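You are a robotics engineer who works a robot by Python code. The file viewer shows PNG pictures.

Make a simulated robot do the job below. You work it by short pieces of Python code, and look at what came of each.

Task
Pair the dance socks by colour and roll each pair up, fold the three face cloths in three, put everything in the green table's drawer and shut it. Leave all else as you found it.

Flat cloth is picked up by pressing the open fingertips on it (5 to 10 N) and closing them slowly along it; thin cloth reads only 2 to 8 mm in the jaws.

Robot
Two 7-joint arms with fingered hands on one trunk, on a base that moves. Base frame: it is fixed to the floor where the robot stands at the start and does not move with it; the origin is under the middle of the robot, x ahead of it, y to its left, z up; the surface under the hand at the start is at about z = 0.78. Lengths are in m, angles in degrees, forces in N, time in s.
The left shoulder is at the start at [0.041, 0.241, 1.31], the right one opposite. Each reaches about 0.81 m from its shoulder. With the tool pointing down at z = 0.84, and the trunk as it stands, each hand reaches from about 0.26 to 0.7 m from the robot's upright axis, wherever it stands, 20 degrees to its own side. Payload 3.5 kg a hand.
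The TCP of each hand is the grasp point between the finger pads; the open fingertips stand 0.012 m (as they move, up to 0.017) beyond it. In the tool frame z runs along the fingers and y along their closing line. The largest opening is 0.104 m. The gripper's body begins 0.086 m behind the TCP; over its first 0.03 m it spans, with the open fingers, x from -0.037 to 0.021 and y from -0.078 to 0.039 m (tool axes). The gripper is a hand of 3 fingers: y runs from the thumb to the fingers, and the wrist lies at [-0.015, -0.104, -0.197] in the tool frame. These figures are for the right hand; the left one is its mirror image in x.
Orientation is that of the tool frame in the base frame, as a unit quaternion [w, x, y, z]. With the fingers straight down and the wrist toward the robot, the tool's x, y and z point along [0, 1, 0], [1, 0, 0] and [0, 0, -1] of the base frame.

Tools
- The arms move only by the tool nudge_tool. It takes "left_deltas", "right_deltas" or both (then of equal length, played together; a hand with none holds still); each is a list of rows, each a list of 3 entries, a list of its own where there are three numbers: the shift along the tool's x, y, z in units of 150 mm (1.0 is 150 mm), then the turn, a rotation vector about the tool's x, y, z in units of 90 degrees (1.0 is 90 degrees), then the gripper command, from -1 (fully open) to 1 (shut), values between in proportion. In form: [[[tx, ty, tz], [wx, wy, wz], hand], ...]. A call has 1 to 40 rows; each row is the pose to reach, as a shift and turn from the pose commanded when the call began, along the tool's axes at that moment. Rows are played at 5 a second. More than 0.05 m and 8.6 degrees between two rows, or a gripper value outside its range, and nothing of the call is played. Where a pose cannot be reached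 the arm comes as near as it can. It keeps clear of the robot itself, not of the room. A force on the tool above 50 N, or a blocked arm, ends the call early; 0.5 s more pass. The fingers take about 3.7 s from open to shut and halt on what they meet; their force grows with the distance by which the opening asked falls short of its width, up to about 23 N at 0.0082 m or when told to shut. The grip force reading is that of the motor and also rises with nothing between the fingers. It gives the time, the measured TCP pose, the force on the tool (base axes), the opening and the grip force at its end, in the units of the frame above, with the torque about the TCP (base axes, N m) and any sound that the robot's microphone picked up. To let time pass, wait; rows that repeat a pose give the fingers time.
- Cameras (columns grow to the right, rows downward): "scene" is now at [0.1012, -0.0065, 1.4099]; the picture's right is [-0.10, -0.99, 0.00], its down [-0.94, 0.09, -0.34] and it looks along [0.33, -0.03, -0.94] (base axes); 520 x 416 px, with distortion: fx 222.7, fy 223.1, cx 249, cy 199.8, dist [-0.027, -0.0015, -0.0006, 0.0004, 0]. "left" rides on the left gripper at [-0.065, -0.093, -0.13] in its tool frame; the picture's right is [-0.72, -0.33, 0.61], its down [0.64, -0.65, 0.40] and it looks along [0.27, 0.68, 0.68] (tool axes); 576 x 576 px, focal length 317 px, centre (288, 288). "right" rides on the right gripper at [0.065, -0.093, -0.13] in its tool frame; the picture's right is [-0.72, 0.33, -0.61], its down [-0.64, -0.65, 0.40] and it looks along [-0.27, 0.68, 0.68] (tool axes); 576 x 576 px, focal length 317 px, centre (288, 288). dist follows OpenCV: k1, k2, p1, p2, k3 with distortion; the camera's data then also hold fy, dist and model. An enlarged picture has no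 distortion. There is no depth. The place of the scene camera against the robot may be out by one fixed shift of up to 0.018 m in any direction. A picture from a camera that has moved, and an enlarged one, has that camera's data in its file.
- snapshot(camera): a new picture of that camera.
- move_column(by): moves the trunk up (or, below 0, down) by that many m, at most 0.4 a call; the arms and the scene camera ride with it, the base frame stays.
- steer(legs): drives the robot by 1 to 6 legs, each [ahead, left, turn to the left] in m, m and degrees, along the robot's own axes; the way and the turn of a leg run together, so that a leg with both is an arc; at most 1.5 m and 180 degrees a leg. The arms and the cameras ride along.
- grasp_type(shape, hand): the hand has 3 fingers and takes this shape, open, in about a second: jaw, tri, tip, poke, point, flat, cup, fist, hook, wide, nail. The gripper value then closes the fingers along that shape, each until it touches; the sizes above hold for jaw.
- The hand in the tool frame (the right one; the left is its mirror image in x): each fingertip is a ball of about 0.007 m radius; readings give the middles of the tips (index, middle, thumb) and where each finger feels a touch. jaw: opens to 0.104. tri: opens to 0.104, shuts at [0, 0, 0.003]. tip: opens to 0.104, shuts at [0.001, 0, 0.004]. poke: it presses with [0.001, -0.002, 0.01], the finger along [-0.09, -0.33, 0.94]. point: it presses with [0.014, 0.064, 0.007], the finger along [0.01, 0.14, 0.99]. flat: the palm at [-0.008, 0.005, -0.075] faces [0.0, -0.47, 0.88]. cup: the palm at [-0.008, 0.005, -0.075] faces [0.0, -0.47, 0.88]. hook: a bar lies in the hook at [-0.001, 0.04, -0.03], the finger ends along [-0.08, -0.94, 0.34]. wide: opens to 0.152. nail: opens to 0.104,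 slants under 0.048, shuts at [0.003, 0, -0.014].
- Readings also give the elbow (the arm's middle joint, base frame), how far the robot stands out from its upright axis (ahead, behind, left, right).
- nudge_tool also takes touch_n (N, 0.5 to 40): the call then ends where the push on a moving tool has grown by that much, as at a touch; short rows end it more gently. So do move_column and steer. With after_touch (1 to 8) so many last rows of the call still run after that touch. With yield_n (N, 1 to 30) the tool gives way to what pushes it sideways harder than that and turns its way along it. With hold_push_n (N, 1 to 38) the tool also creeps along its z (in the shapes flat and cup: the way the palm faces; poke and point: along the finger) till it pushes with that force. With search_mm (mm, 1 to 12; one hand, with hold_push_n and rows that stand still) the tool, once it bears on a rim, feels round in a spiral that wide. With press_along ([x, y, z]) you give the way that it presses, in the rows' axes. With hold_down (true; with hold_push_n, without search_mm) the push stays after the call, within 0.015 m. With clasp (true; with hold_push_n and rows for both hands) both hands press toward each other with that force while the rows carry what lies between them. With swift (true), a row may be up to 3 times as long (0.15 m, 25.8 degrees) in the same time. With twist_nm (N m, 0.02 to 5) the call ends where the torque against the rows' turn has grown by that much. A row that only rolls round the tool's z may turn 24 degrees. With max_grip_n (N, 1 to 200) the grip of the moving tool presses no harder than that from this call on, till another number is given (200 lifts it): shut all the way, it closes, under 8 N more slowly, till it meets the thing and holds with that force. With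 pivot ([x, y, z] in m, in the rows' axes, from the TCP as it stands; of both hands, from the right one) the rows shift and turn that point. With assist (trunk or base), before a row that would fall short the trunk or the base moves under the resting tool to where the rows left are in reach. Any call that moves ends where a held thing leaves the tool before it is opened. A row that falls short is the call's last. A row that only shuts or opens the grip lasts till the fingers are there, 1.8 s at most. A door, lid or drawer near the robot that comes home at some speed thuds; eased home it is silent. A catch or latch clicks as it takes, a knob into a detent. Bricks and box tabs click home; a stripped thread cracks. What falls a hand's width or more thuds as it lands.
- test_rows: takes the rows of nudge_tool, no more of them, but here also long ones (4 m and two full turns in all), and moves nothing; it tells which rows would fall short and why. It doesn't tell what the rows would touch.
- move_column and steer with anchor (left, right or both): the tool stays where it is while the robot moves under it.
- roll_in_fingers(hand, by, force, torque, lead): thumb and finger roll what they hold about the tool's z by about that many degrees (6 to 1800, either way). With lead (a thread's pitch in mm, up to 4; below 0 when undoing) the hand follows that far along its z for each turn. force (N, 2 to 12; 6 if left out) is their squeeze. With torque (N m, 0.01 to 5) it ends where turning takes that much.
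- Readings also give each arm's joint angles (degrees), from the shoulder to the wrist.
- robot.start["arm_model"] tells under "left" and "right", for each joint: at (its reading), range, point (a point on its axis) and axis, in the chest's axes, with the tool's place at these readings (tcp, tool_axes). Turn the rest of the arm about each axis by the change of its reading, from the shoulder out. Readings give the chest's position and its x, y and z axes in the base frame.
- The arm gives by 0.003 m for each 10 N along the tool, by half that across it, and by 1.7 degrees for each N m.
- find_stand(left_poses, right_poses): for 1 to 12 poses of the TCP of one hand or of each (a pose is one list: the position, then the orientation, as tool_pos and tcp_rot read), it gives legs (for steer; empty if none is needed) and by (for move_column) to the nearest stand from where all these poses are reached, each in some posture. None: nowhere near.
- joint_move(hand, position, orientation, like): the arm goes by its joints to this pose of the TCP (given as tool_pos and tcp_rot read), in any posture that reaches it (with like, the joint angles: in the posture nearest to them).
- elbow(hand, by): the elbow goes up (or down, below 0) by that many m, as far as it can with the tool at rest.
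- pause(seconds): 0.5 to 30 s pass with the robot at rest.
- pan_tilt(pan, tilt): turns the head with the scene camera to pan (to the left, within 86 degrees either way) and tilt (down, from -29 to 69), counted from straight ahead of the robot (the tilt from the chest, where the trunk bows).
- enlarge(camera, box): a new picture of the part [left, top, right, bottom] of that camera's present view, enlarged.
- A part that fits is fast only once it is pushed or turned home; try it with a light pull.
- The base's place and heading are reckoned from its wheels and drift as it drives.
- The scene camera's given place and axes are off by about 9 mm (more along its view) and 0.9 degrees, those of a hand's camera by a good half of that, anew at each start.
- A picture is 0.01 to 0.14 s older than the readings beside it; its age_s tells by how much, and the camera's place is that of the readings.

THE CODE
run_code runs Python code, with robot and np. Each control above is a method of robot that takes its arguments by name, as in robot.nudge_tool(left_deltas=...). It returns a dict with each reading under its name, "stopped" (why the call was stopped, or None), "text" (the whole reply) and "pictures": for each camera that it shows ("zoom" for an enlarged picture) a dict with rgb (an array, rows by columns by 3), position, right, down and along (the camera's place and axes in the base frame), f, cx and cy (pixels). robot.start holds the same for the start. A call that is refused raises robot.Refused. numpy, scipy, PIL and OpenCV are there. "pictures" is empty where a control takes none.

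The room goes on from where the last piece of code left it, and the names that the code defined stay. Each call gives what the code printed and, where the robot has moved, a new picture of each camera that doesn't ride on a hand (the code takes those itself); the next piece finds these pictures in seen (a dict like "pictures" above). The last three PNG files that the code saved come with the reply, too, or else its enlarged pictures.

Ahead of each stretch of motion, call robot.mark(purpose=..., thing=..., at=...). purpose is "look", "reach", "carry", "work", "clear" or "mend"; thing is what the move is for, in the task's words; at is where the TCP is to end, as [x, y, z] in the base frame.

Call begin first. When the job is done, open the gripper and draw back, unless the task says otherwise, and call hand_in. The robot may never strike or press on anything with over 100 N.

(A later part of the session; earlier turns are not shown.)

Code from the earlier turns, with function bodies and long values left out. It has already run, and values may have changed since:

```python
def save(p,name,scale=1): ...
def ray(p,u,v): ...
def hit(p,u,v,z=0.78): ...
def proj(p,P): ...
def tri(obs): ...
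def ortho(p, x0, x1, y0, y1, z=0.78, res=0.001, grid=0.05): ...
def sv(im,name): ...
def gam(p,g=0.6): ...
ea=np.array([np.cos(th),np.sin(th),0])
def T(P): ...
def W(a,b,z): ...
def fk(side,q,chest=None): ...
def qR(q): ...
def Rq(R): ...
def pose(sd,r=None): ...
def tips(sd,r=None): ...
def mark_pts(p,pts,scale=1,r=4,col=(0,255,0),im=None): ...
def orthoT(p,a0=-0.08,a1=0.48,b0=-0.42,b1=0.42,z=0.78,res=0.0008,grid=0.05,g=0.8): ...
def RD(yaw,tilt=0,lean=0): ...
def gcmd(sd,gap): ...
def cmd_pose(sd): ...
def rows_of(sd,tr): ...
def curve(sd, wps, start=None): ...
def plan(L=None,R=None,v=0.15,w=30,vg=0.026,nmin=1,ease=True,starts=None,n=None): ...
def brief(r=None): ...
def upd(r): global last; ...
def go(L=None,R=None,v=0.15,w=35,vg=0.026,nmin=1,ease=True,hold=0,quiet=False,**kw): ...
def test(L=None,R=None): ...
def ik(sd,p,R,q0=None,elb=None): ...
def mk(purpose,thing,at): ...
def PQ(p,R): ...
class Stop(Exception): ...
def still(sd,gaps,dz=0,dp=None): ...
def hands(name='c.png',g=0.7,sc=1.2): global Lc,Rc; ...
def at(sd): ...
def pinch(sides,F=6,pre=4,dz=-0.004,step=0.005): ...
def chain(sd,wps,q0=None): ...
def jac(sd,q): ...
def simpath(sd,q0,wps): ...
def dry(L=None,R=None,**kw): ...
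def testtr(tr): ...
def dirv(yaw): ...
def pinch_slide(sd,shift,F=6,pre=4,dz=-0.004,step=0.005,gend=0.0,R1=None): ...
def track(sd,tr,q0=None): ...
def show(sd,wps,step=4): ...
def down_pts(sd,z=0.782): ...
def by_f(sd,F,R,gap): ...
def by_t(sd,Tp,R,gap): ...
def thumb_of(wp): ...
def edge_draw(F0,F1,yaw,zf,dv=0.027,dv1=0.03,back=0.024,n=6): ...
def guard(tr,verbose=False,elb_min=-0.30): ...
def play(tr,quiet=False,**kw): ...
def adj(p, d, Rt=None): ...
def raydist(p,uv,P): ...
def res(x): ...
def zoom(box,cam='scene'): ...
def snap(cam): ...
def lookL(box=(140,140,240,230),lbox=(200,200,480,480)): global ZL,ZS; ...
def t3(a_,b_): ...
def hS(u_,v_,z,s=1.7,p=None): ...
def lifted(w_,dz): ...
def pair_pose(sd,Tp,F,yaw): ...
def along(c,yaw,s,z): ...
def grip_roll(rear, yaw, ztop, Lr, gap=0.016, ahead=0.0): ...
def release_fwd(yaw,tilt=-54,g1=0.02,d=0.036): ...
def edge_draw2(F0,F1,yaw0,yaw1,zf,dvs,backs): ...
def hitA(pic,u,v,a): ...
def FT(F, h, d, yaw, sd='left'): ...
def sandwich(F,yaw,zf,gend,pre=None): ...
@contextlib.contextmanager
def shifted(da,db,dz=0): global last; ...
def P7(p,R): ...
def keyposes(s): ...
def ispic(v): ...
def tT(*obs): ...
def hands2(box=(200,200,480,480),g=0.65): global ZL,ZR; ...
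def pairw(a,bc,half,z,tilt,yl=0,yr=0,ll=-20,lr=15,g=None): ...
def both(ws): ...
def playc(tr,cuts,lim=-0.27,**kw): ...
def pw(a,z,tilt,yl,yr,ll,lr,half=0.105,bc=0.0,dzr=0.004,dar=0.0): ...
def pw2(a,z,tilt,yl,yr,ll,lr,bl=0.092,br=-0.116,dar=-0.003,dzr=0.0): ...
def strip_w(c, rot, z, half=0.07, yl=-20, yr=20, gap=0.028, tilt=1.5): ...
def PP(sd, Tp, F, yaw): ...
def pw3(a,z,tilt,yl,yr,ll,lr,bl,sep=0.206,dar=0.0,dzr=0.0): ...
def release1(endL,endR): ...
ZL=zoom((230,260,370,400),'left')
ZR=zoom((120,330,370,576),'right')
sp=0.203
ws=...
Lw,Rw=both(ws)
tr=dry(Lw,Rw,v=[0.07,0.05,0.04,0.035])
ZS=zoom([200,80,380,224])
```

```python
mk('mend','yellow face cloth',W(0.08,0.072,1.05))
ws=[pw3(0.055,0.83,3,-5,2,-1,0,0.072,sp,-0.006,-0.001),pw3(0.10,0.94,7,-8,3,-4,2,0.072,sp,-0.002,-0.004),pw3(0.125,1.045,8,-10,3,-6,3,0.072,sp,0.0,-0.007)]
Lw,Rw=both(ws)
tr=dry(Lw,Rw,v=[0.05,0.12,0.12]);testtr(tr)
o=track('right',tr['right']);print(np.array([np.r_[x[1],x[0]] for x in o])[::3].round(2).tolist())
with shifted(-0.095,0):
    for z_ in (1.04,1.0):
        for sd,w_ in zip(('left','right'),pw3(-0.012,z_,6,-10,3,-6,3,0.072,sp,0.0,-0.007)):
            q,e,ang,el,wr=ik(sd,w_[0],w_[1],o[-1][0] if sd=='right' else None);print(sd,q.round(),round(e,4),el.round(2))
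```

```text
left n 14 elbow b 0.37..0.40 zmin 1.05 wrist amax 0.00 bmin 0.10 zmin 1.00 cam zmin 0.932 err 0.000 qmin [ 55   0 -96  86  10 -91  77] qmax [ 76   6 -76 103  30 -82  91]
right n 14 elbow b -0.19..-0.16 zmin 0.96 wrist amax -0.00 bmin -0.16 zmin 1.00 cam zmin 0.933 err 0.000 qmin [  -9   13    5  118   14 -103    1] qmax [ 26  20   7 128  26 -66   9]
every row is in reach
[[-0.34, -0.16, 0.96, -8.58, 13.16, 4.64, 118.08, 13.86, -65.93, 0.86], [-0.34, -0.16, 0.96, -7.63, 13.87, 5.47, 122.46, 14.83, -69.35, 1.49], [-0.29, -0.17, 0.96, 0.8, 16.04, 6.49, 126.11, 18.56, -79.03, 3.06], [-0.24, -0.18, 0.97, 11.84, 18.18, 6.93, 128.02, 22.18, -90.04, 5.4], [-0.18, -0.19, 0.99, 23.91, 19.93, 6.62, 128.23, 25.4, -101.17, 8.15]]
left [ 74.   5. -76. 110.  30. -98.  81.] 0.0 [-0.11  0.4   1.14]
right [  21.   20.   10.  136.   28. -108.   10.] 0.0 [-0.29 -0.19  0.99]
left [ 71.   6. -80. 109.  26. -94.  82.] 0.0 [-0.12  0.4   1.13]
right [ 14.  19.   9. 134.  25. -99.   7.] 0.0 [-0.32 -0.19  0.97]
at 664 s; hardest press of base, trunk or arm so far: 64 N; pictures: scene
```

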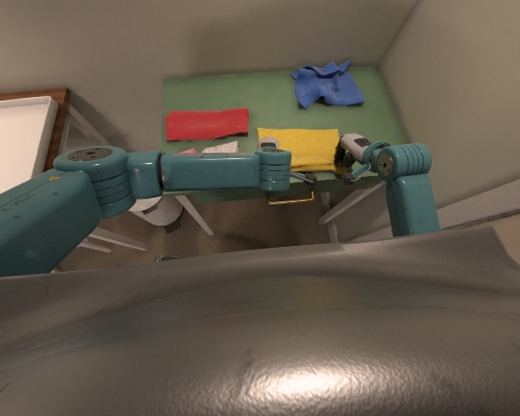

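```python
ws=[pw3(0.055,0.83,4,-5,2,-1,0,0.072,sp,-0.006,-0.001),pw3(0.095,0.94,9,-8,3,-4,2,0.072,sp,-0.002,-0.004),pw3(0.105,1.036,12,-10,3,-6,3,0.072,sp,0.0,-0.007)]
Lw,Rw=both(ws)
tr=dry(Lw,Rw,v=[0.05,0.12,0.12])
playc(tr,[7])
r=upd(robot.steer(legs=[[-0.10,0.0,0]]));brief();print(r['robot x, y, heading'])
hands()
ZS=zoom([170,40,420,240]);save(gam(ZS,0.7),'a.png',1.7)
```

```text
left n 13 elbow b 0.37..0.41 zmin 1.05 wrist amax -0.03 bmin 0.10 zmin 1.00 cam zmin 0.932 err 0.000 qmin [ 55   0 -96  86  10 -93  82] qmax [ 74   7 -79 109  24 -82  92]
right n 13 elbow b -0.19..-0.16 zmin 0.96 wrist amax -0.04 bmin -0.16 zmin 1.00 cam zmin 0.933 err 0.000 qmin [ -9  13   5 118  14 -98   1] qmax [ 18  20   9 134  26 -66   9]
elbow -0.169 [1, 16, 7, 127, 19, -78, 2]
elbow -0.191 [18, 20, 9, 135, 26, -98, 8]
t 668.0 stopped: None
  l T [0.1051 0.0721 1.0352] yaw -11 zt [ 0.19 -0.14 -0.97] F [0.6, -0.2, -0.4] gap 0.0019 gf 23.0 elb [-0.02  0.41  1.14] q [74, 7, -80, 109, 24, -93, 82]
  r T [ 0.1043 -0.1307  1.0294] yaw 3 zt [ 0.2   0.06 -0.98] F [0.7, 1.3, -0.3] gap 0.0004 gf 23.2 elb [-0.21 -0.19  0.98] q [18, 20, 9, 135, 26, -98, 8]
   > left joints allow a turn about the tool's z of: [190.0, -100.0]
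   > right joints allow a turn about the tool's z of: [70.0, -220.0]
   > hardest press of base, trunk or arm so far: 64 N
   > stops so far: 2
t 669.7 stopped: None
  l T [0.0071 0.0703 1.0348] yaw -11 zt [ 0.18 -0.14 -0.97] F [0.4, -0.2, 0.0] gap 0.0019 gf 23.1 elb [-0.12  0.4   1.14] q [74, 7, -80, 109, 24, -93, 82]
  r T [ 0.0056 -0.1325  1.0288] yaw 3 zt [ 0.21  0.06 -0.98] F [0.0, 1.4, -0.4] gap 0.0004 gf 22.6 elb [-0.31 -0.19  0.98] q [18, 20, 9, 135, 26, -98, 8]
   > hardest press of base, trunk or arm so far: 64 N
   > stops so far: 2
[-0.1376, 0.1735, -10.3]
at 670 s; hardest press of base, trunk or arm so far: 64 N; pictures: scene, c.png, a.png
```

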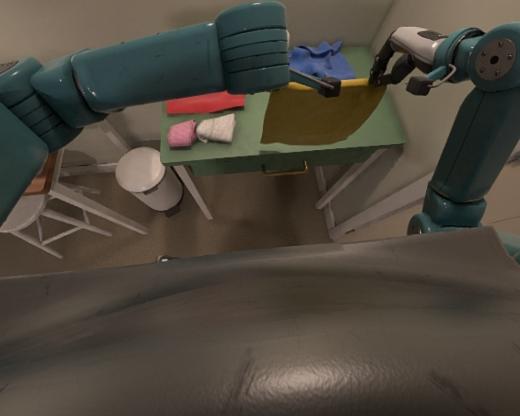

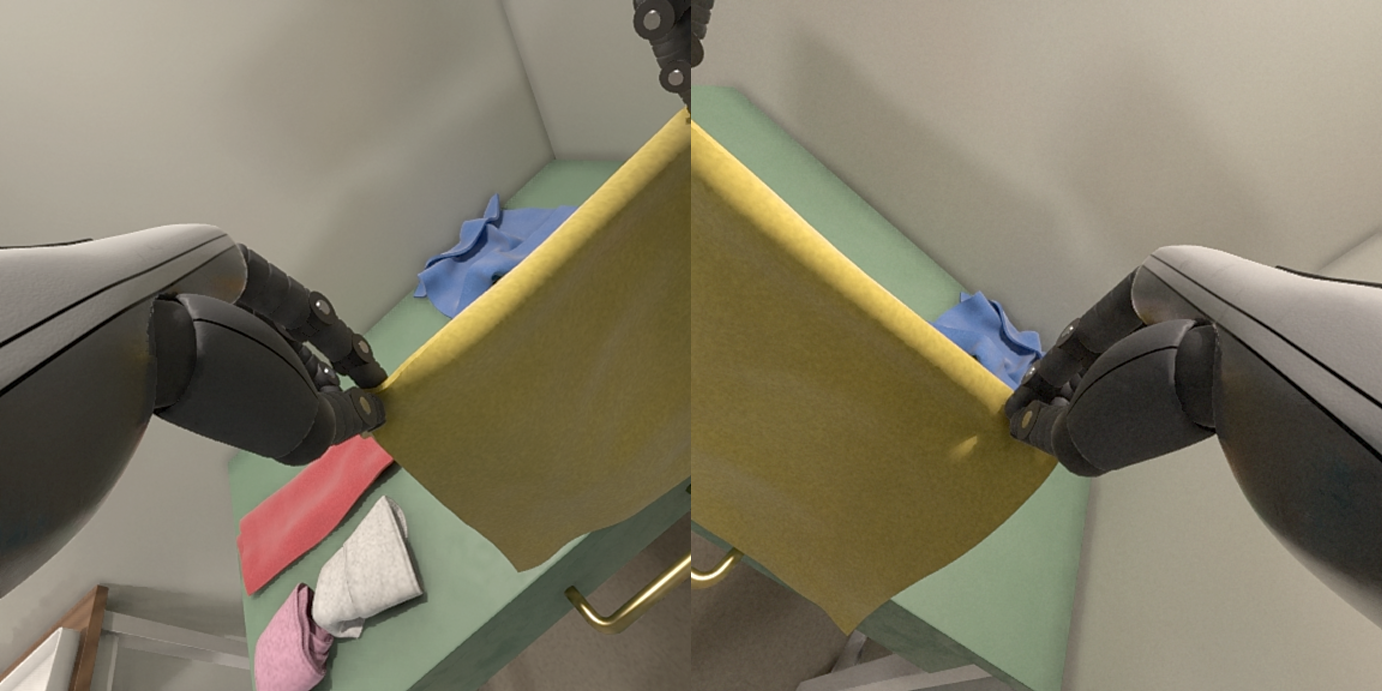

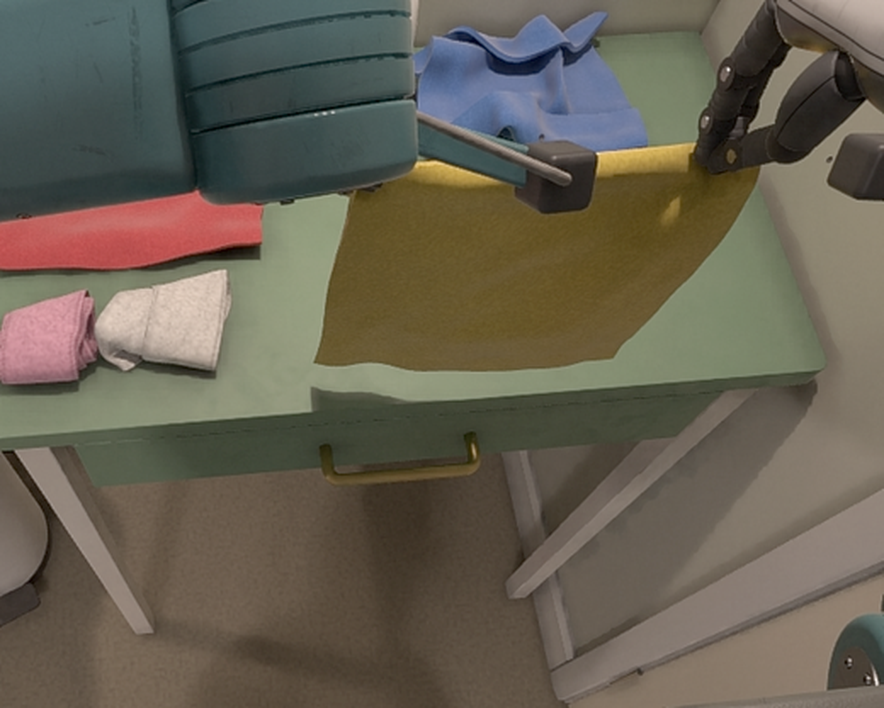

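```python
PL=snap('left');PR=snap('right');ZS2=zoom([170,40,420,240])
tT((PL,520/1.2,572/1.2),(ZS,314/1.7,362/1.7))
tT((PR,158/1.2,635/1.2),(ZS,614/1.7,357/1.7))
```

```text
[-0.0141  0.085   0.8654] [0.0106 0.0106]
[-0.044  -0.1325  0.8811] [0.0163 0.0163]
at 673 s; hardest press of base, trunk or arm so far: 64 N; pictures: 1080_zoom.png
```

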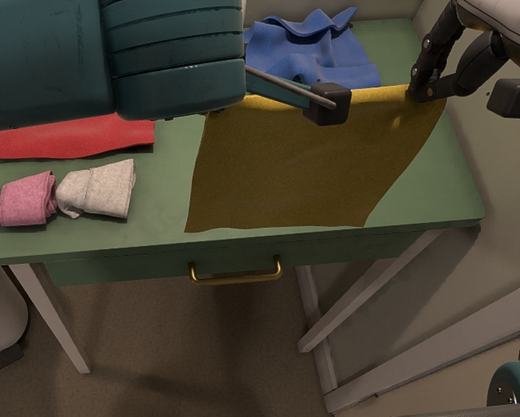

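```python
ws=[pw3(-0.022,1.02,11,-11,3,-6,3,0.071,sp,0.0,-0.007),pw3(-0.022,0.992,10,-11,3,-6,3,0.071,sp,0.0,-0.008),pw3(0.03,0.972,8,-13,3,-7,3,0.072,sp,0.0,-0.007),pw3(0.095,0.915,6,-15,4,-8,3,0.072,sp,-0.002,-0.005),pw3(0.150,0.858,4,-16,4,-9,3,0.072,sp,-0.004,-0.004)]
Lw,Rw=both(ws)
tr=dry(Lw,Rw,v=[0.05,0.06,0.09,0.10,0.09]);testtr(tr)
o=track('right',tr['right']);print(np.array([np.r_[x[1],x[0]] for x in o])[::3].round(2).tolist())
mk('work','yellow face cloth',W(0.15,0.072,0.858))
playc(tr,[])
hands()
ZS=zoom([200,60,380,204]);sv(orthoT(ZS,a0=-0.08,a1=0.27,b0=-0.27,b1=0.23,z=0.783,res=0.0005),'a.png')
```

```text
left n 19 elbow b 0.35..0.42 zmin 1.11 wrist amax 0.05 bmin 0.13 zmin 1.04 cam zmin 0.990 err 0.000 qmin [ 68  -4 -84  48  20 -96  54] qmax [ 74   9 -80 114  37 -42  85]
right n 19 elbow b -0.19..-0.16 zmin 0.97 wrist amax 0.03 bmin -0.16 zmin 1.04 cam zmin 0.980 err 0.000 qmin [  8  14  -2  80  19 -98  -4] qmax [ 31  20  12 139  27 -64   9]
every row is in reach
[[-0.31, -0.19, 0.98, 16.84, 19.9, 9.68, 135.92, 26.01, -98.16, 8.47], [-0.34, -0.19, 0.97, 11.32, 19.32, 11.51, 139.01, 26.6, -97.01, 7.87], [-0.36, -0.18, 0.97, 7.65, 18.12, 10.35, 135.46, 24.5, -91.35, 5.92], [-0.31, -0.18, 0.97, 16.18, 17.64, 5.32, 121.63, 21.97, -87.42, 4.43], [-0.29, -0.17, 0.98, 20.72, 16.46, 2.25, 107.49, 20.72, -79.22, 1.24], [-0.27, -0.16, 0.99, 25.84, 15.01, -0.12, 92.87, 19.85, -71.22, -1.7], [-0.25, -0.16, 1.0, 30.6, 13.7, -1.63, 80.1, 19.49, -64.5, -4.16]]
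elbow -0.158 [30, 14, -2, 80, 20, -64, -4]
t 678.1 stopped: None
  l T [0.1494 0.0727 0.8587] yaw -16 zt [ 0.03 -0.17 -0.98] F [0.2, -0.2, 0.8] gap 0.0017 gf 23.3 elb [-0.13  0.35  1.11] q [67, -3, -82, 49, 36, -43, 54]
  r T [ 0.1452 -0.1308  0.8545] yaw 4 zt [ 0.07  0.05 -1.  ] F [0.0, 1.4, -0.5] gap 0.0004 gf 23.2 elb [-0.25 -0.16  1.  ] q [30, 14, -2, 80, 20, -64, -4]
   > left joints allow a turn about the tool's z of: [20.0, -40.0]
   > right joints allow a turn about the tool's z of: [110.0, -70.0]
   > hardest press of base, trunk or arm so far: 64 N
   > stops so far: 2
at 679 s; hardest press of base, trunk or arm so far: 64 N; pictures: scene, c.png, a.png
```

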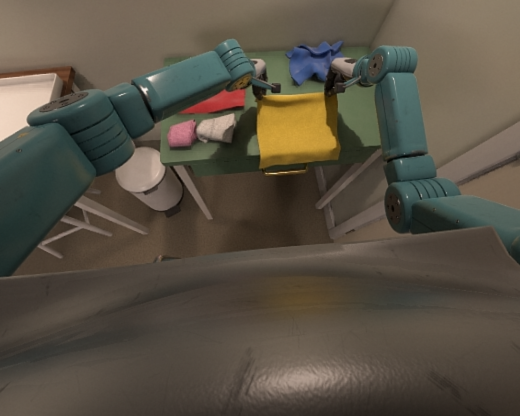

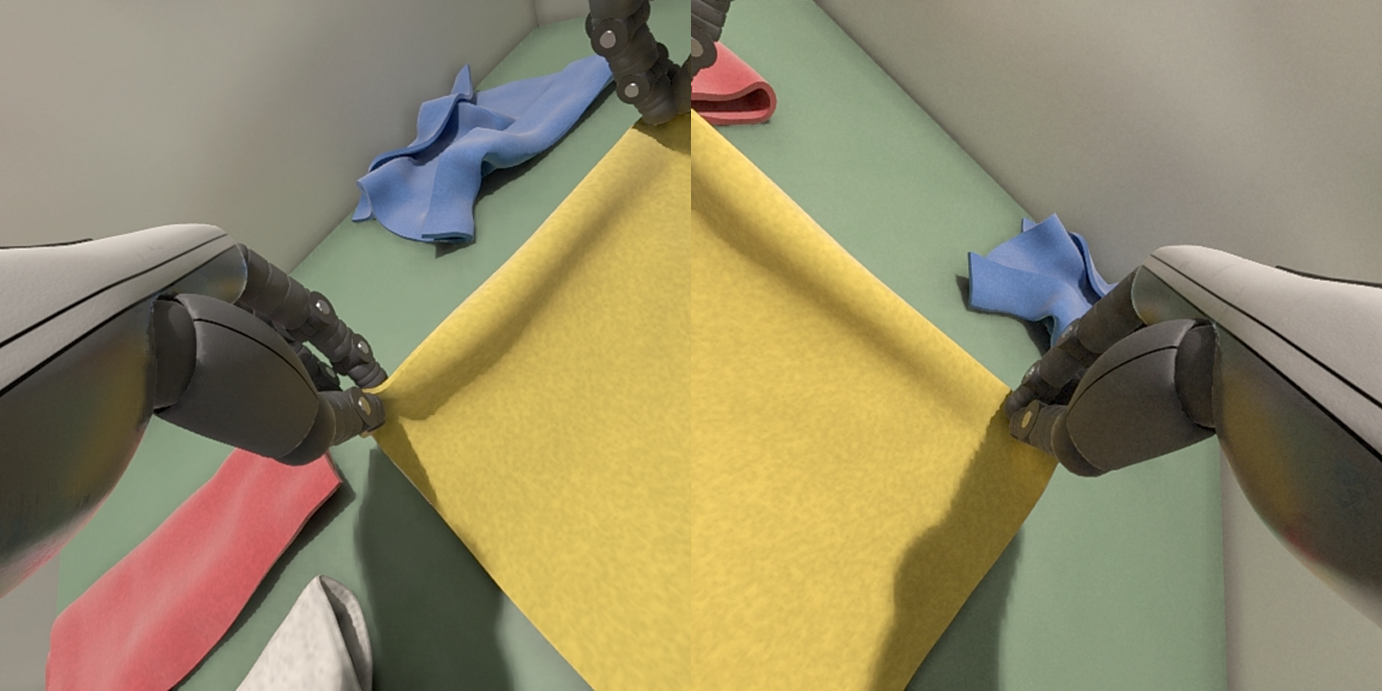

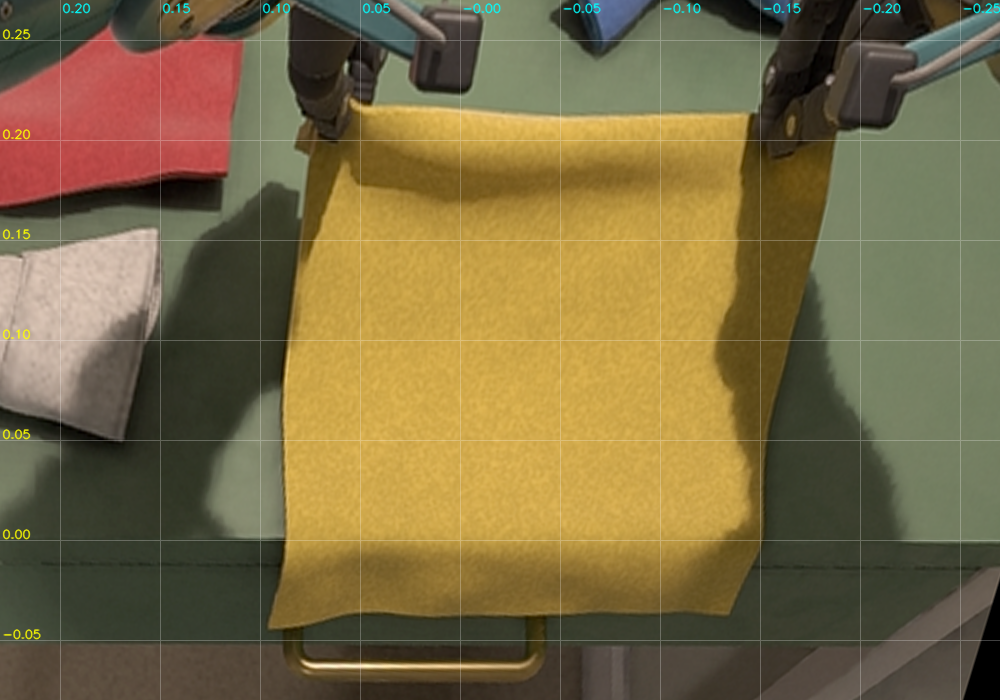

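```python
ws=[pw3(0.186,0.856,8,-18,4,-11,3,0.072,sp,-0.008,-0.003),pw3(0.186,0.838,10,-18,4,-11,3,0.072,sp,-0.008,-0.002)]
Lw,Rw=both(ws)
tr=dry(Lw,Rw,v=[0.06,0.05]);testtr(tr)
playc(tr,[])
hands()
ZS=zoom([200,60,380,204]);sv(orthoT(ZS,a0=-0.08,a1=0.27,b0=-0.27,b1=0.23,z=0.783,res=0.0005),'a.png')
```

```text
left n 6 elbow b 0.30..0.34 zmin 1.11 wrist amax 0.08 bmin 0.15 zmin 1.01 cam zmin 0.960 err 0.000 qmin [ 66 -13 -82  24  39 -40  35] qmax [ 68  -5 -80  45  48 -23  51]
right n 6 elbow b -0.16..-0.15 zmin 1.00 wrist amax 0.05 bmin -0.17 zmin 1.01 cam zmin 0.951 err 0.000 qmin [ 32  13  -3  70  20 -63  -7] qmax [ 35  14  -2  78  21 -51  -4]
every row is in reach
elbow -0.151 [33, 13, -2, 70, 21, -51, -7]
t 680.5 stopped: None
  l T [0.1852 0.0715 0.8371] yaw -20 zt [ 0.1  -0.23 -0.97] F [1.2, 0.3, 0.6] gap 0.0017 gf 23.0 elb [-0.15  0.3   1.11] q [66, -13, -79, 23, 47, -24, 34]
  r T [ 0.1779 -0.1309  0.8355] yaw 4 zt [ 0.17  0.07 -0.98] F [0.1, 1.1, -0.6] gap 0.0004 gf 22.9 elb [-0.24 -0.15  1.  ] q [33, 13, -2, 70, 21, -51, -7]
   > left joints allow a turn about the tool's z of: [0.0, -20.0]
   > right joints allow a turn about the tool's z of: [100.0, -50.0]
   > hardest press of base, trunk or arm so far: 64 N
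   > stops so far: 2
at 681 s; hardest press of base, trunk or arm so far: 64 N; pictures: scene, c.png, a.png
```

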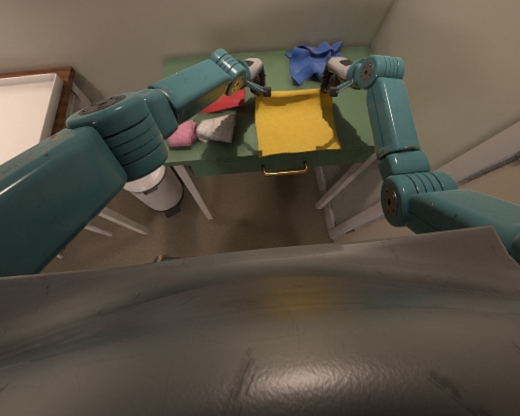

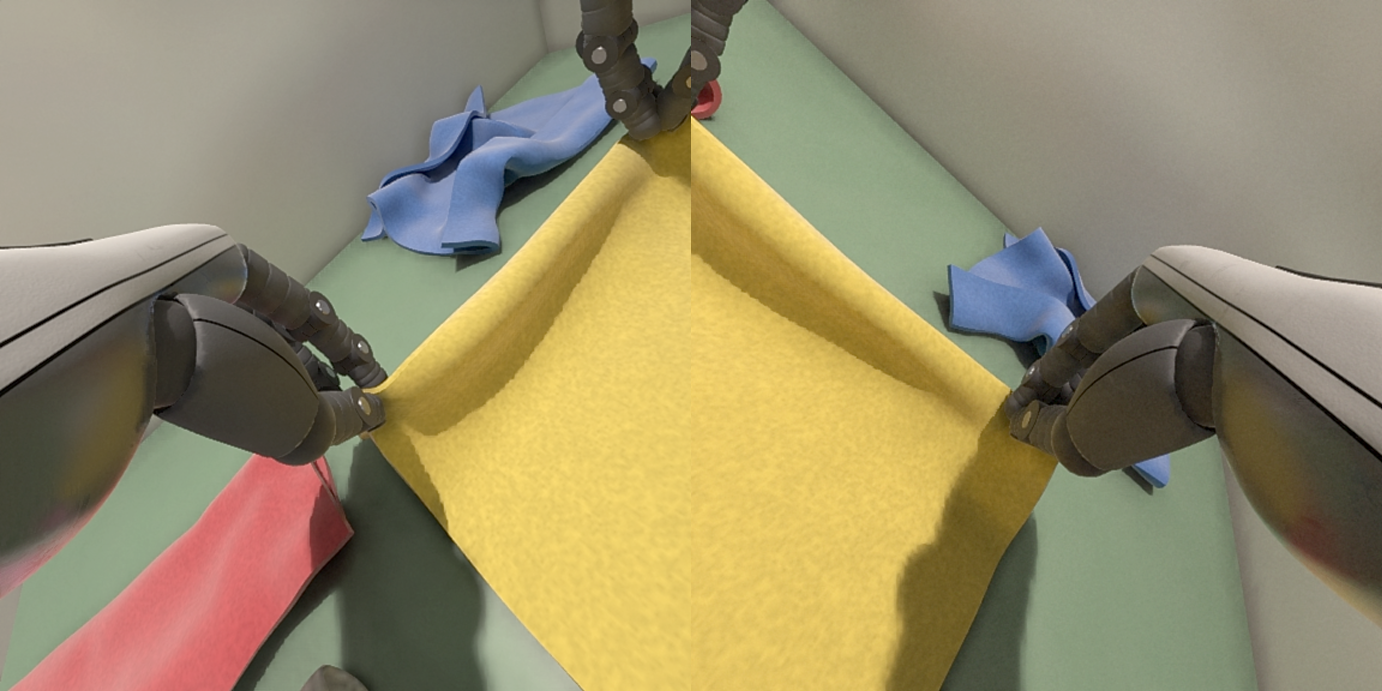

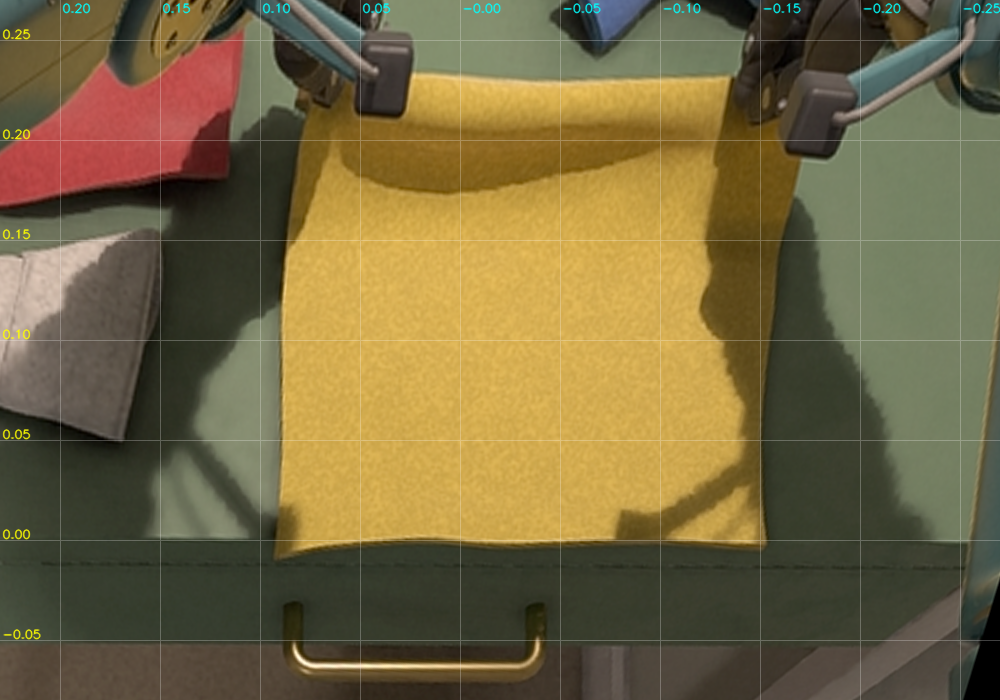

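```python
ws=[pw3(0.165,0.833,15,-14,4,-7,2,0.072,sp,-0.004,-0.001),pw3(0.141,0.822,22,-9,4,-3,1,0.072,sp,-0.002,0.0),pw3(0.127,0.811,25,-7,4,0,0,0.072,sp,-0.001,0.0)]
Lw,Rw=both(ws)
tr=dry(Lw,Rw,v=0.06,w=25);testtr(tr)
o=track('right',tr['right']);print(np.array([np.r_[x[1],x[0]] for x in o])[::2].round(2).tolist())
play(tr,quiet=True)
ww={}
for sd,s in (('left',1),('right',-1)):
    t_=tips(sd);F=(t_[0]+t_[1])/2;y=-7 if s>0 else 4
    ww[sd]=[by_f(sd,F-0.001*ea,RD(y,16),0.014),by_f(sd,F-0.003*ea,RD(y,3),0.040)]
go(ww['left'],ww['right'],v=0.06,w=30,hold=1)
hands2((170,170,530,530),g=0.8)
ZS=zoom([230,70,370,182]);save(gam(ZS,0.8),'a.png',1.7)
```

```text
left n 7 elbow b 0.32..0.34 zmin 1.05 wrist amax 0.06 bmin 0.11 zmin 0.95 cam zmin 0.890 err 0.000 qmin [ 52  -9 -84  32 -20 -53  49] qmax [ 65  -4 -81  53  34 -27  91]
right n 7 elbow b -0.15..-0.15 zmin 0.96 wrist amax 0.03 bmin -0.17 zmin 0.95 cam zmin 0.890 err 0.000 qmin [ 13  12  -2  72  20 -50  -9] qmax [ 31  13   0  85  21 -31  -7]
every row is in reach
[[-0.24, -0.15, 1.0, 30.96, 12.93, -2.21, 72.47, 20.86, -50.28, -7.0], [-0.28, -0.15, 0.98, 23.54, 12.99, -1.18, 79.64, 20.47, -44.53, -7.3], [-0.31, -0.15, 0.97, 16.62, 12.71, -0.34, 83.94, 20.65, -36.31, -8.37], [-0.33, -0.15, 0.96, 12.99, 12.22, -0.09, 84.95, 20.2, -30.97, -9.12]]
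t 684.7 stopped: None
  l T [0.1037 0.0726 0.8135] yaw -7 zt [ 0.05 -0.01 -1.  ] F [0.3, 0.6, 0.9] gap 0.0384 gf 0.1 elb [-0.16  0.33  1.08] q [61, -8, -84, 52, 18, -58, 70]
  r T [ 0.1034 -0.1347  0.8121] yaw 4 zt [ 0.05  0.   -1.  ] F [0.5, 0.5, 0.2] gap 0.0414 gf 0.0 elb [-0.29 -0.15  0.98] q [21, 13, -1, 86, 16, -62, -4]
   > left joints allow a turn about the tool's z of: [40.0, -20.0]
   > right joints allow a turn about the tool's z of: [120.0, -80.0]
   > hardest press of base, trunk or arm so far: 64 N
   > stops so far: 2
at 685 s; hardest press of base, trunk or arm so far: 64 N; pictures: scene, c.png, a.png
```

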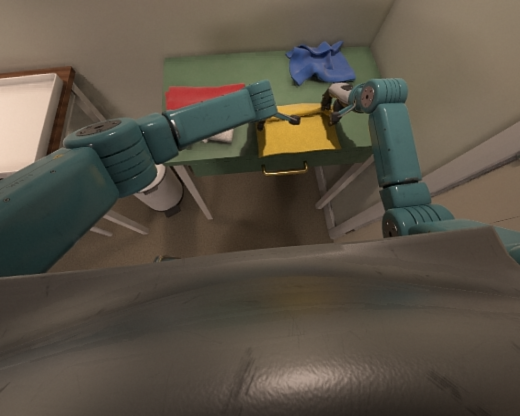

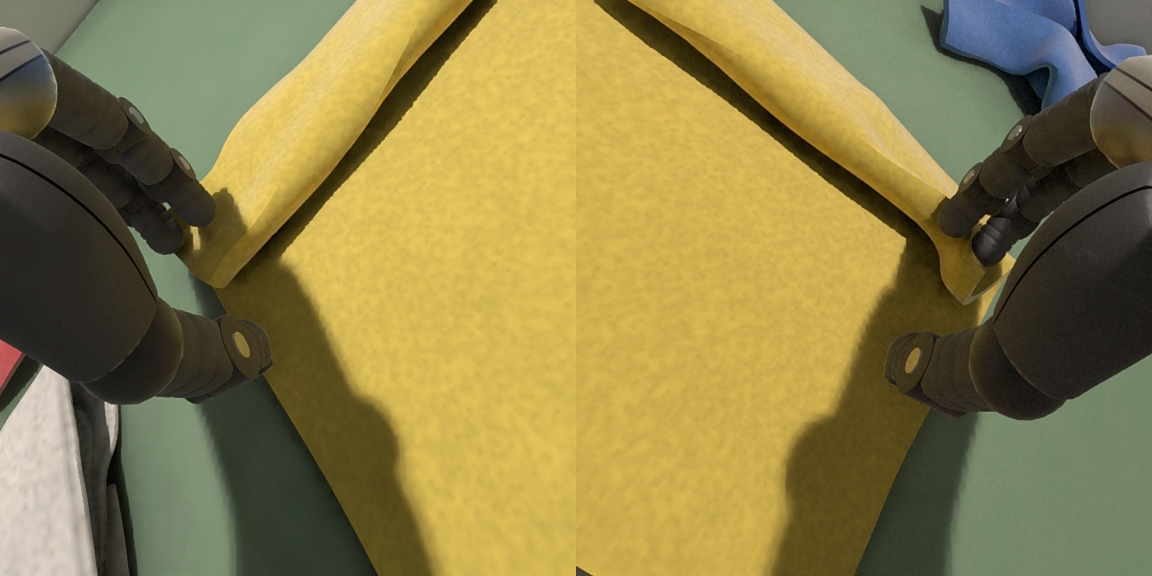

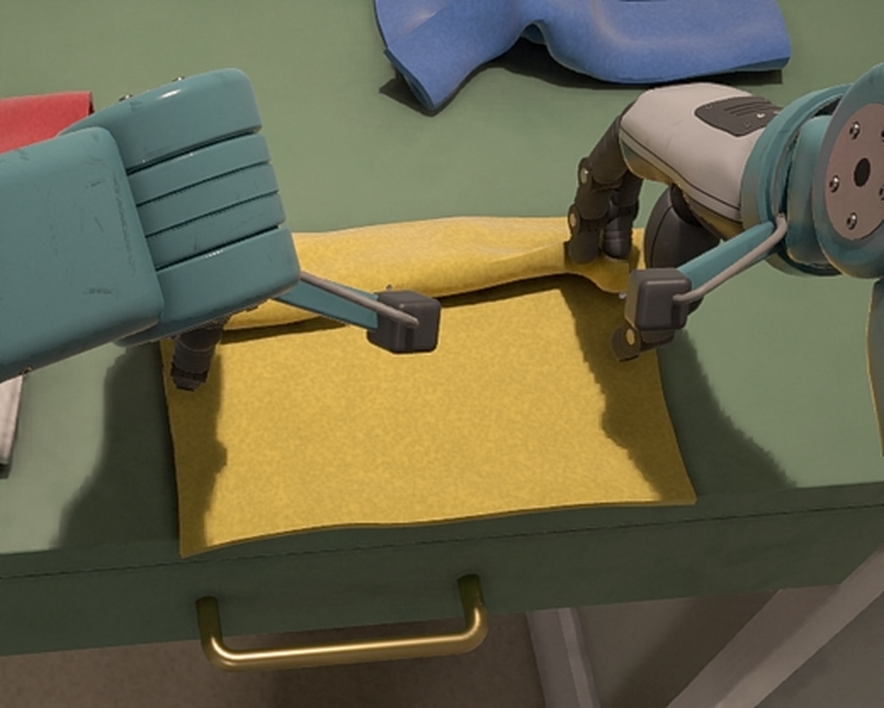

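```python
ww={}
for sd,s,b in (('left',1,0.072),('right',-1,-0.134)):
    y=-9 if s>0 else 4
    ww[sd]=[by_f(sd,W(0.140,b,0.820),RD(y,5),0.036),by_f(sd,W(0.153,b,0.816),RD(y,5),0.034),by_f(sd,W(0.151,b,0.8065),RD(y,4),0.032),by_f(sd,W(0.125,b,0.8045),RD(y,2),0.03),by_f(sd,W(0.10,b,0.8015),RD(y,1),0.028),by_f(sd,W(0.084,b,0.802),RD(y,1),0.028),by_f(sd,W(0.072,b,0.815),RD(y,4),0.03),by_f(sd,W(0.062,b,0.84),RD(y,9),0.036)]
tr=dry(ww['left'],ww['right'],v=[0.05,0.05,0.04,0.04,0.04,0.04,0.05,0.07]);testtr(tr)
play(tr)
hands2((100,100,576,576),g=0.8)
ZS=zoom([200,60,380,204]);sv(orthoT(ZS,a0=-0.08,a1=0.27,b0=-0.27,b1=0.23,z=0.786,res=0.0005),'a.png')
```

```text
left n 17 elbow b 0.31..0.38 zmin 1.06 wrist amax 0.01 bmin 0.10 zmin 1.00 cam zmin 0.932 err 0.000 qmin [ 57 -11 -88  41   6 -73  65] qmax [ 62   2 -84  81  20 -50  80]
right n 17 elbow b -0.16..-0.15 zmin 0.96 wrist amax 0.01 bmin -0.16 zmin 1.00 cam zmin 0.932 err 0.000 qmin [  5  12  -2  79  16 -65  -5] qmax [ 26  14   3 108  16 -58  -2]
every row is in reach
t 688.8 stopped: None
  l T [0.0371 0.0743 0.8402] yaw -9 zt [ 0.15 -0.02 -0.99] F [0.4, 0.1, 0.4] gap 0.0347 gf 0.1 elb [-0.16  0.38  1.06] q [56, 2, -87, 81, 6, -73, 80]
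  r T [ 0.0359 -0.1336  0.84  ] yaw 4 zt [ 0.16  0.01 -0.99] F [0.3, 0.2, -1.1] gap 0.0347 gf 0.0 elb [-0.37 -0.16  0.96] q [5, 15, 2, 108, 16, -62, -1]
   > left joints allow a turn about the tool's z of: [60.0, -50.0]
   > right joints allow a turn about the tool's z of: [30.0, -200.0]
   > hardest press of base, trunk or arm so far: 64 N
   > stops so far: 2
at 689 s; hardest press of base, trunk or arm so far: 64 N; pictures: scene, c.png, a.png
```

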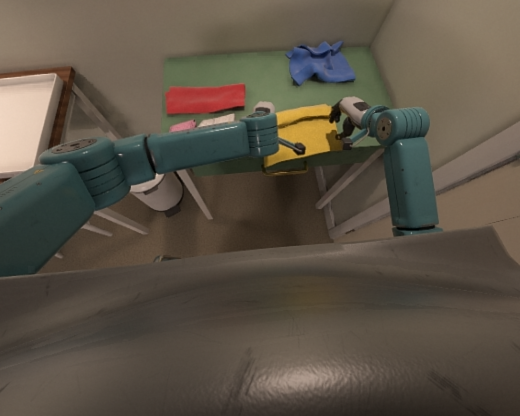

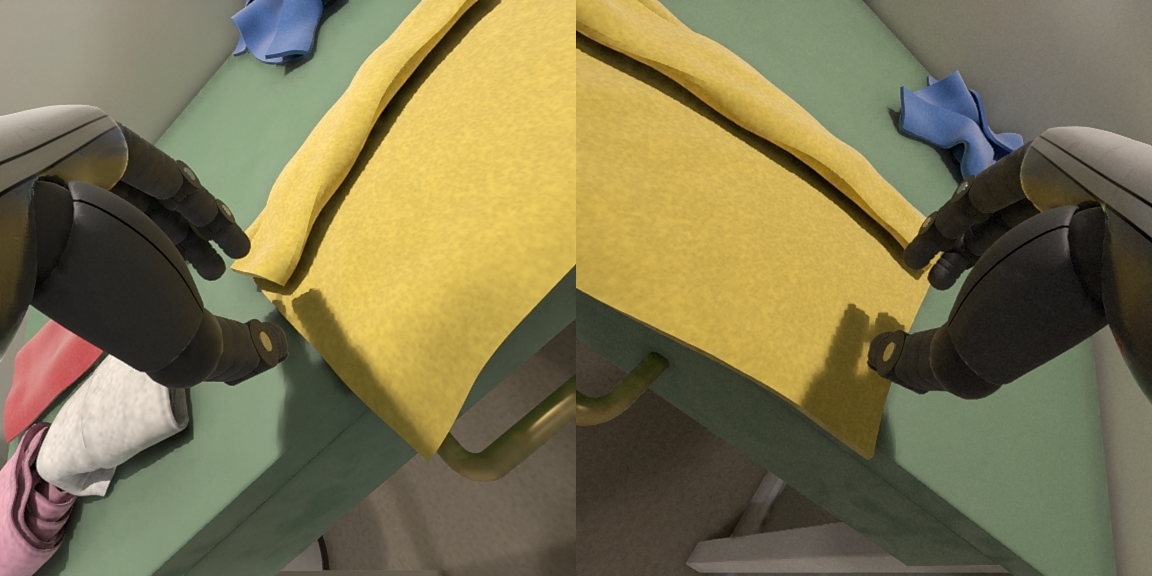

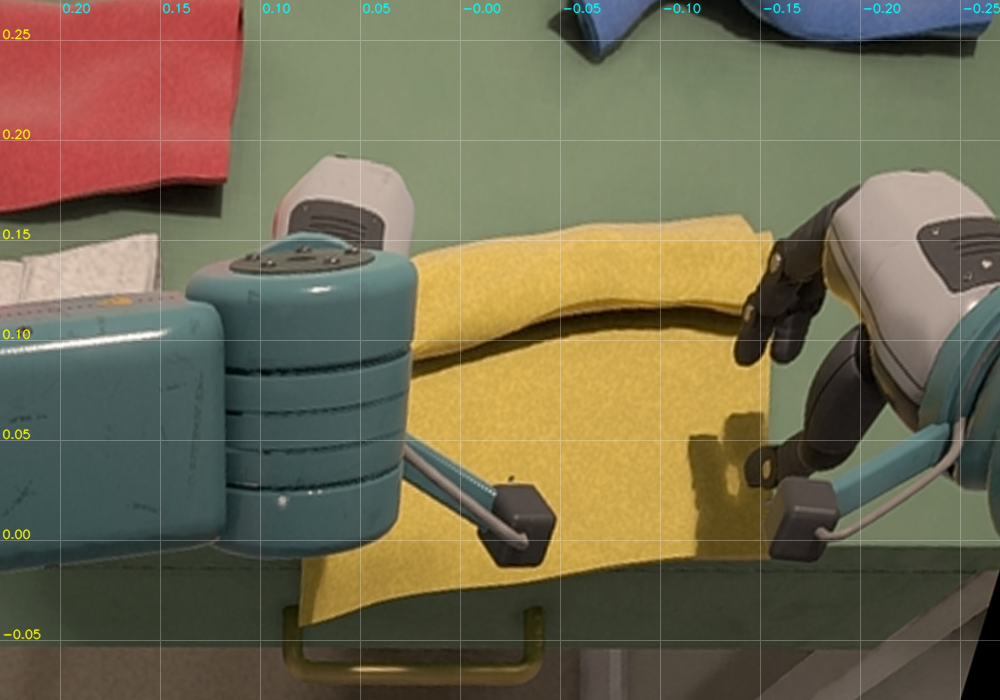

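```python
def viaO(pic,a,b,z):
    uv=proj(pic,W(a,b,z)[None])[0];return (pic,uv[0],uv[1])
tT((ZL,430,460),viaO(ZS,-0.043,0.081,0.786))
tT((ZR,873-576,458),viaO(ZS,-0.009,-0.154,0.786))
PL=snap('left');PR=snap('right')
sv(np.vstack([orthoT(PL,a0=-0.07,a1=0.13,b0=-0.2,b1=0.14,z=0.783,res=0.0005),orthoT(PR,a0=-0.07,a1=0.13,b0=-0.2,b1=0.14,z=0.783,res=0.0005)]),'b.png')
for p,u,v in [(ZL,300,476),(ZL,200,556),(ZR,940-576,497),(ZR,1050-576,570)]:
    print(T(hit(p,u,v,0.7795)).round(4))
```

```text
[-0.0249  0.0744  0.7459] [0.003 0.003]
[-0.0081 -0.1599  0.789 ] [0.0067 0.0067]
[-0.0115  0.1168  0.7795]
[-0.0087  0.1825  0.7795]
[ 0.0031 -0.2172  0.7795]
[ 0.008  -0.306   0.7795]
at 689 s; hardest press of base, trunk or arm so far: 64 N; pictures: b.png
```

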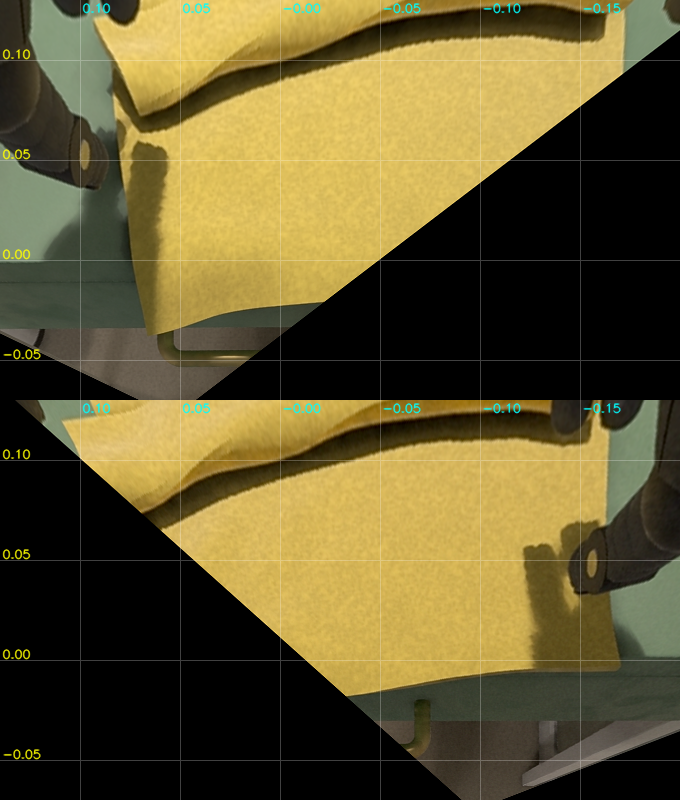

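```python
yl,yr=-16,6
bl,br=0.053,-0.138
Lw=[FT(W(0.014,bl+0.004,0.825),0.070,0.030,yl,'left'),FT(W(0.012,bl,0.800),0.070,0.032,yl,'left'),FT(W(0.012,bl,0.7892),0.070,0.032,yl,'left'),FT(W(0.034,bl+0.003,0.7892),0.070,0.037,yl,'left')]
Rw=[FT(W(0.021,br,0.825),0.064,0.030,yr,'right'),FT(W(0.019,br,0.800),0.064,0.034,yr,'right'),FT(W(0.019,br,0.7892),0.064,0.034,yr,'right'),FT(W(0.006,br,0.7892),0.056,0.037,yr,'right')]
tr=dry(Lw,Rw,v=[0.09,0.06,0.03,0.035]);testtr(tr)
o=track('right',tr['right']);print(np.array([np.r_[x[1],x[0]] for x in o])[::3].round(2).tolist())
mk('mend','yellow face cloth',W(-0.005,0.06,0.785))
playc(tr,[])
hands2((180,180,500,500),g=0.8)
ZS=zoom([230,90,380,210]);save(gam(ZS,0.8),'a.png',1.7)
```

```text
left n 14 elbow b 0.38..0.40 zmin 1.01 wrist amax -0.10 bmin 0.11 zmin 0.90 cam zmin 0.846 err 0.000 qmin [  45    2 -101   75  -29  -75   81] qmax [ 55   5 -88  90   4 -65 102]
right n 14 elbow b -0.19..-0.16 zmin 0.96 wrist amax -0.11 bmin -0.17 zmin 0.88 cam zmin 0.831 err 0.000 qmin [-17  15  -2  99  17 -60 -11] qmax [  3  20   5 113  29  -5  -2]
every row is in reach
[[-0.38, -0.16, 0.96, 2.56, 14.85, 3.1, 109.98, 16.99, -59.66, -1.61], [-0.45, -0.17, 0.96, -10.17, 15.34, 5.38, 113.24, 21.2, -41.53, -5.62], [-0.47, -0.17, 0.97, -14.86, 16.86, 3.33, 107.11, 25.62, -23.71, -9.61], [-0.47, -0.18, 0.97, -14.5, 17.78, 0.97, 101.41, 27.18, -16.58, -10.84], [-0.48, -0.19, 0.98, -16.73, 19.57, -1.15, 99.39, 29.03, -6.87, -11.28]]
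elbow -0.188 [-17, 20, -2, 99, 29, -5, -11]
t 692.1 stopped: None
  l T [-0.0029  0.0633  0.775 ] yaw -16 zt [ 0.45 -0.13 -0.88] F [-0.4, 0.7, 2.4] gap 0.0638 gf 0.0 elb [-0.21  0.38  1.02] q [46, 3, -102, 76, -28, -65, 102]
  r T [-0.0237 -0.1386  0.7745] yaw 6 zt [ 0.55  0.06 -0.83] F [1.6, 1.0, 1.6] gap 0.0523 gf 0.0 elb [-0.48 -0.19  0.98] q [-17, 20, -2, 99, 29, -5, -11]
   > left joints allow a turn about the tool's z of: [150.0, -40.0]
   > right joints allow a turn about the tool's z of: [20.0, -280.0]
   > hardest press of base, trunk or arm so far: 64 N
   > stops so far: 2
at 692 s; hardest press of base, trunk or arm so far: 64 N; pictures: scene, c.png, a.png
```

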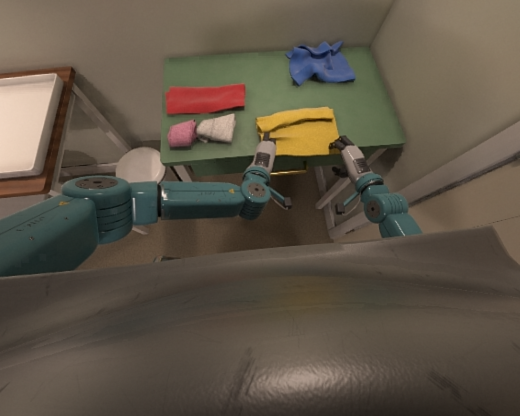

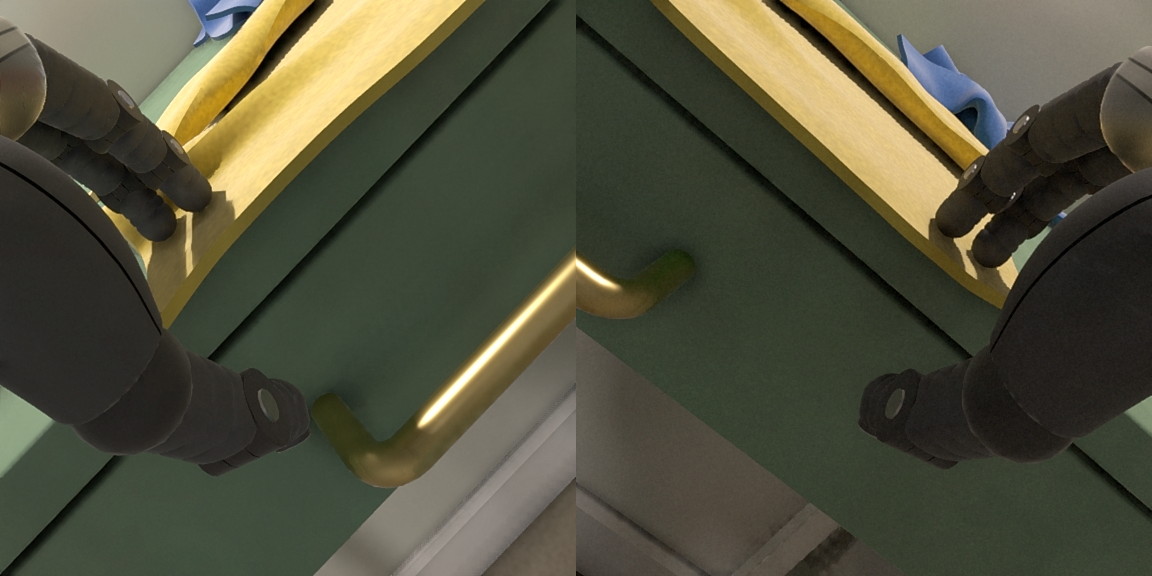

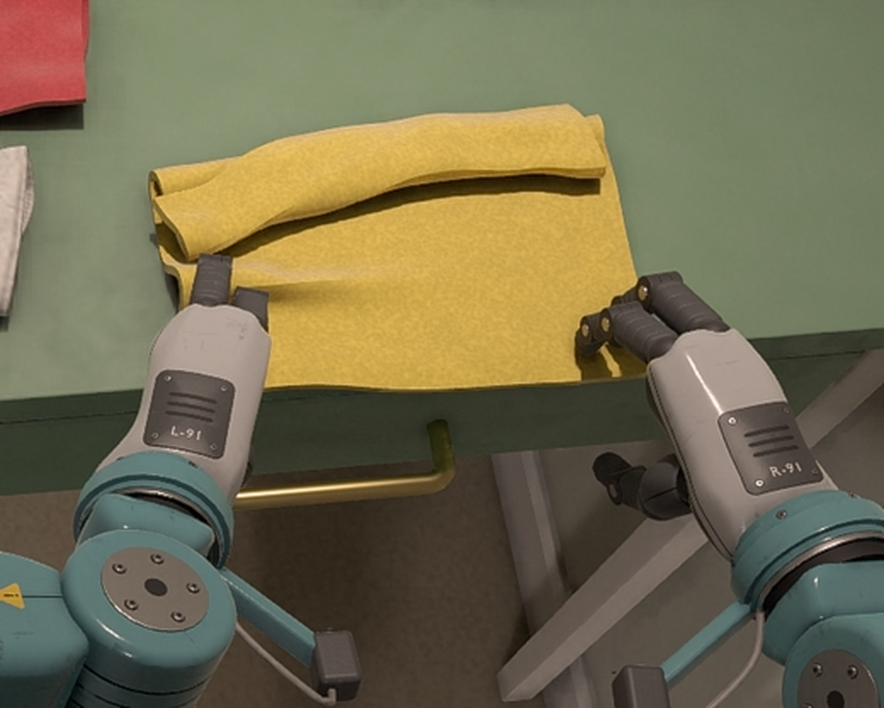

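```python
print([hS(u,v,0.781).tolist() for u,v in [(300,388),(450,387),(600,380)]])
print([T(hit(ZL,u,v,0.779)).round(4).tolist() for u,v in [(250,222),(200,277),(168,327)]])
print([T(hit(ZR,u-576,v,0.781)).round(4).tolist() for u,v in [(900,228),(960,275),(1000,303)]])
print([hS(u,v,0.7795).tolist() for u,v in [(60,396),(800,335)]])
zf=0.7892
Lw=[PP('left',(-0.022,0.753),(0.032,0.056,0.794),yl),PP('left',(-0.014,0.757),(0.020,0.056,0.796),yl),PP('left',(-0.013,0.772),(0.005,0.056,0.794),yl)]
p,R,g=by_f('left',W(-0.001,0.056,0.7912),RD(yl,45),0.003);Lw.append((p,R,0.0))
Rw=[FT(W(0.002,br,zf),0.046,0.036,yr,'right'),FT(W(0.001,br,zf),0.032,0.030,yr,'right'),by_f('right',W(0.0,br,zf+0.0005),RD(yr,43),0.011)]
p,R,g=by_f('right',W(-0.001,br,zf+0.0015),RD(yr,42),0.003);Rw.append((p,R,0.0))
tr=dry(Lw,Rw,v=0.05,w=25)
for sd in tr: tr[sd]+=[tr[sd][-1]]*2
testtr(tr)
o=track('right',tr['right']);print(np.array([np.r_[x[1],x[0]] for x in o])[::3].round(2).tolist())
```

```text
[[-0.0058, 0.0255, 0.781], [-0.0127, -0.0494, 0.781], [-0.0162, -0.1251, 0.781]]
[[-0.0013, 0.0422, 0.779], [-0.0031, 0.0641, 0.779], [-0.0116, 0.0796, 0.779]]
[[-0.02, -0.112, 0.781], [-0.0152, -0.1364, 0.781], [-0.0088, -0.1543, 0.781]]
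[[0.0025, 0.1456, 0.7795], [0.0004, -0.2332, 0.7795]]
left n 14 elbow b 0.36..0.38 zmin 1.00 wrist amax -0.18 bmin 0.13 zmin 0.83 cam zmin 0.798 err 0.000 qmin [  41   -2 -109   61  -55  -74  104] qmax [  46    2 -103   74  -31  -65  122]
right n 14 elbow b -0.20..-0.19 zmin 0.98 wrist amax -0.22 bmin -0.17 zmin 0.85 cam zmin 0.808 err 0.000 qmin [-17  20  -7  92  29  -3 -11] qmax [-16  23  -2  98  30  12  -9]
every row is in reach
[[-0.48, -0.19, 0.98, -17.26, 20.39, -2.28, 98.24, 29.39, -2.64, -10.89], [-0.48, -0.2, 0.98, -16.77, 22.25, -5.55, 94.09, 29.87, 7.7, -9.99], [-0.47, -0.2, 0.98, -15.82, 22.82, -6.98, 92.08, 29.75, 12.06, -9.33], [-0.47, -0.2, 0.98, -15.63, 22.6, -6.49, 92.94, 29.81, 10.76, -9.56], [-0.47, -0.2, 0.98, -15.7, 22.16, -5.51, 94.52, 29.88, 8.1, -10.0], [-0.47, -0.2, 0.98, -15.73, 22.08, -5.33, 94.81, 29.89, 7.59, -10.07]]
at 692 s; hardest press of base, trunk or arm so far: 64 N; pictures: scene
```

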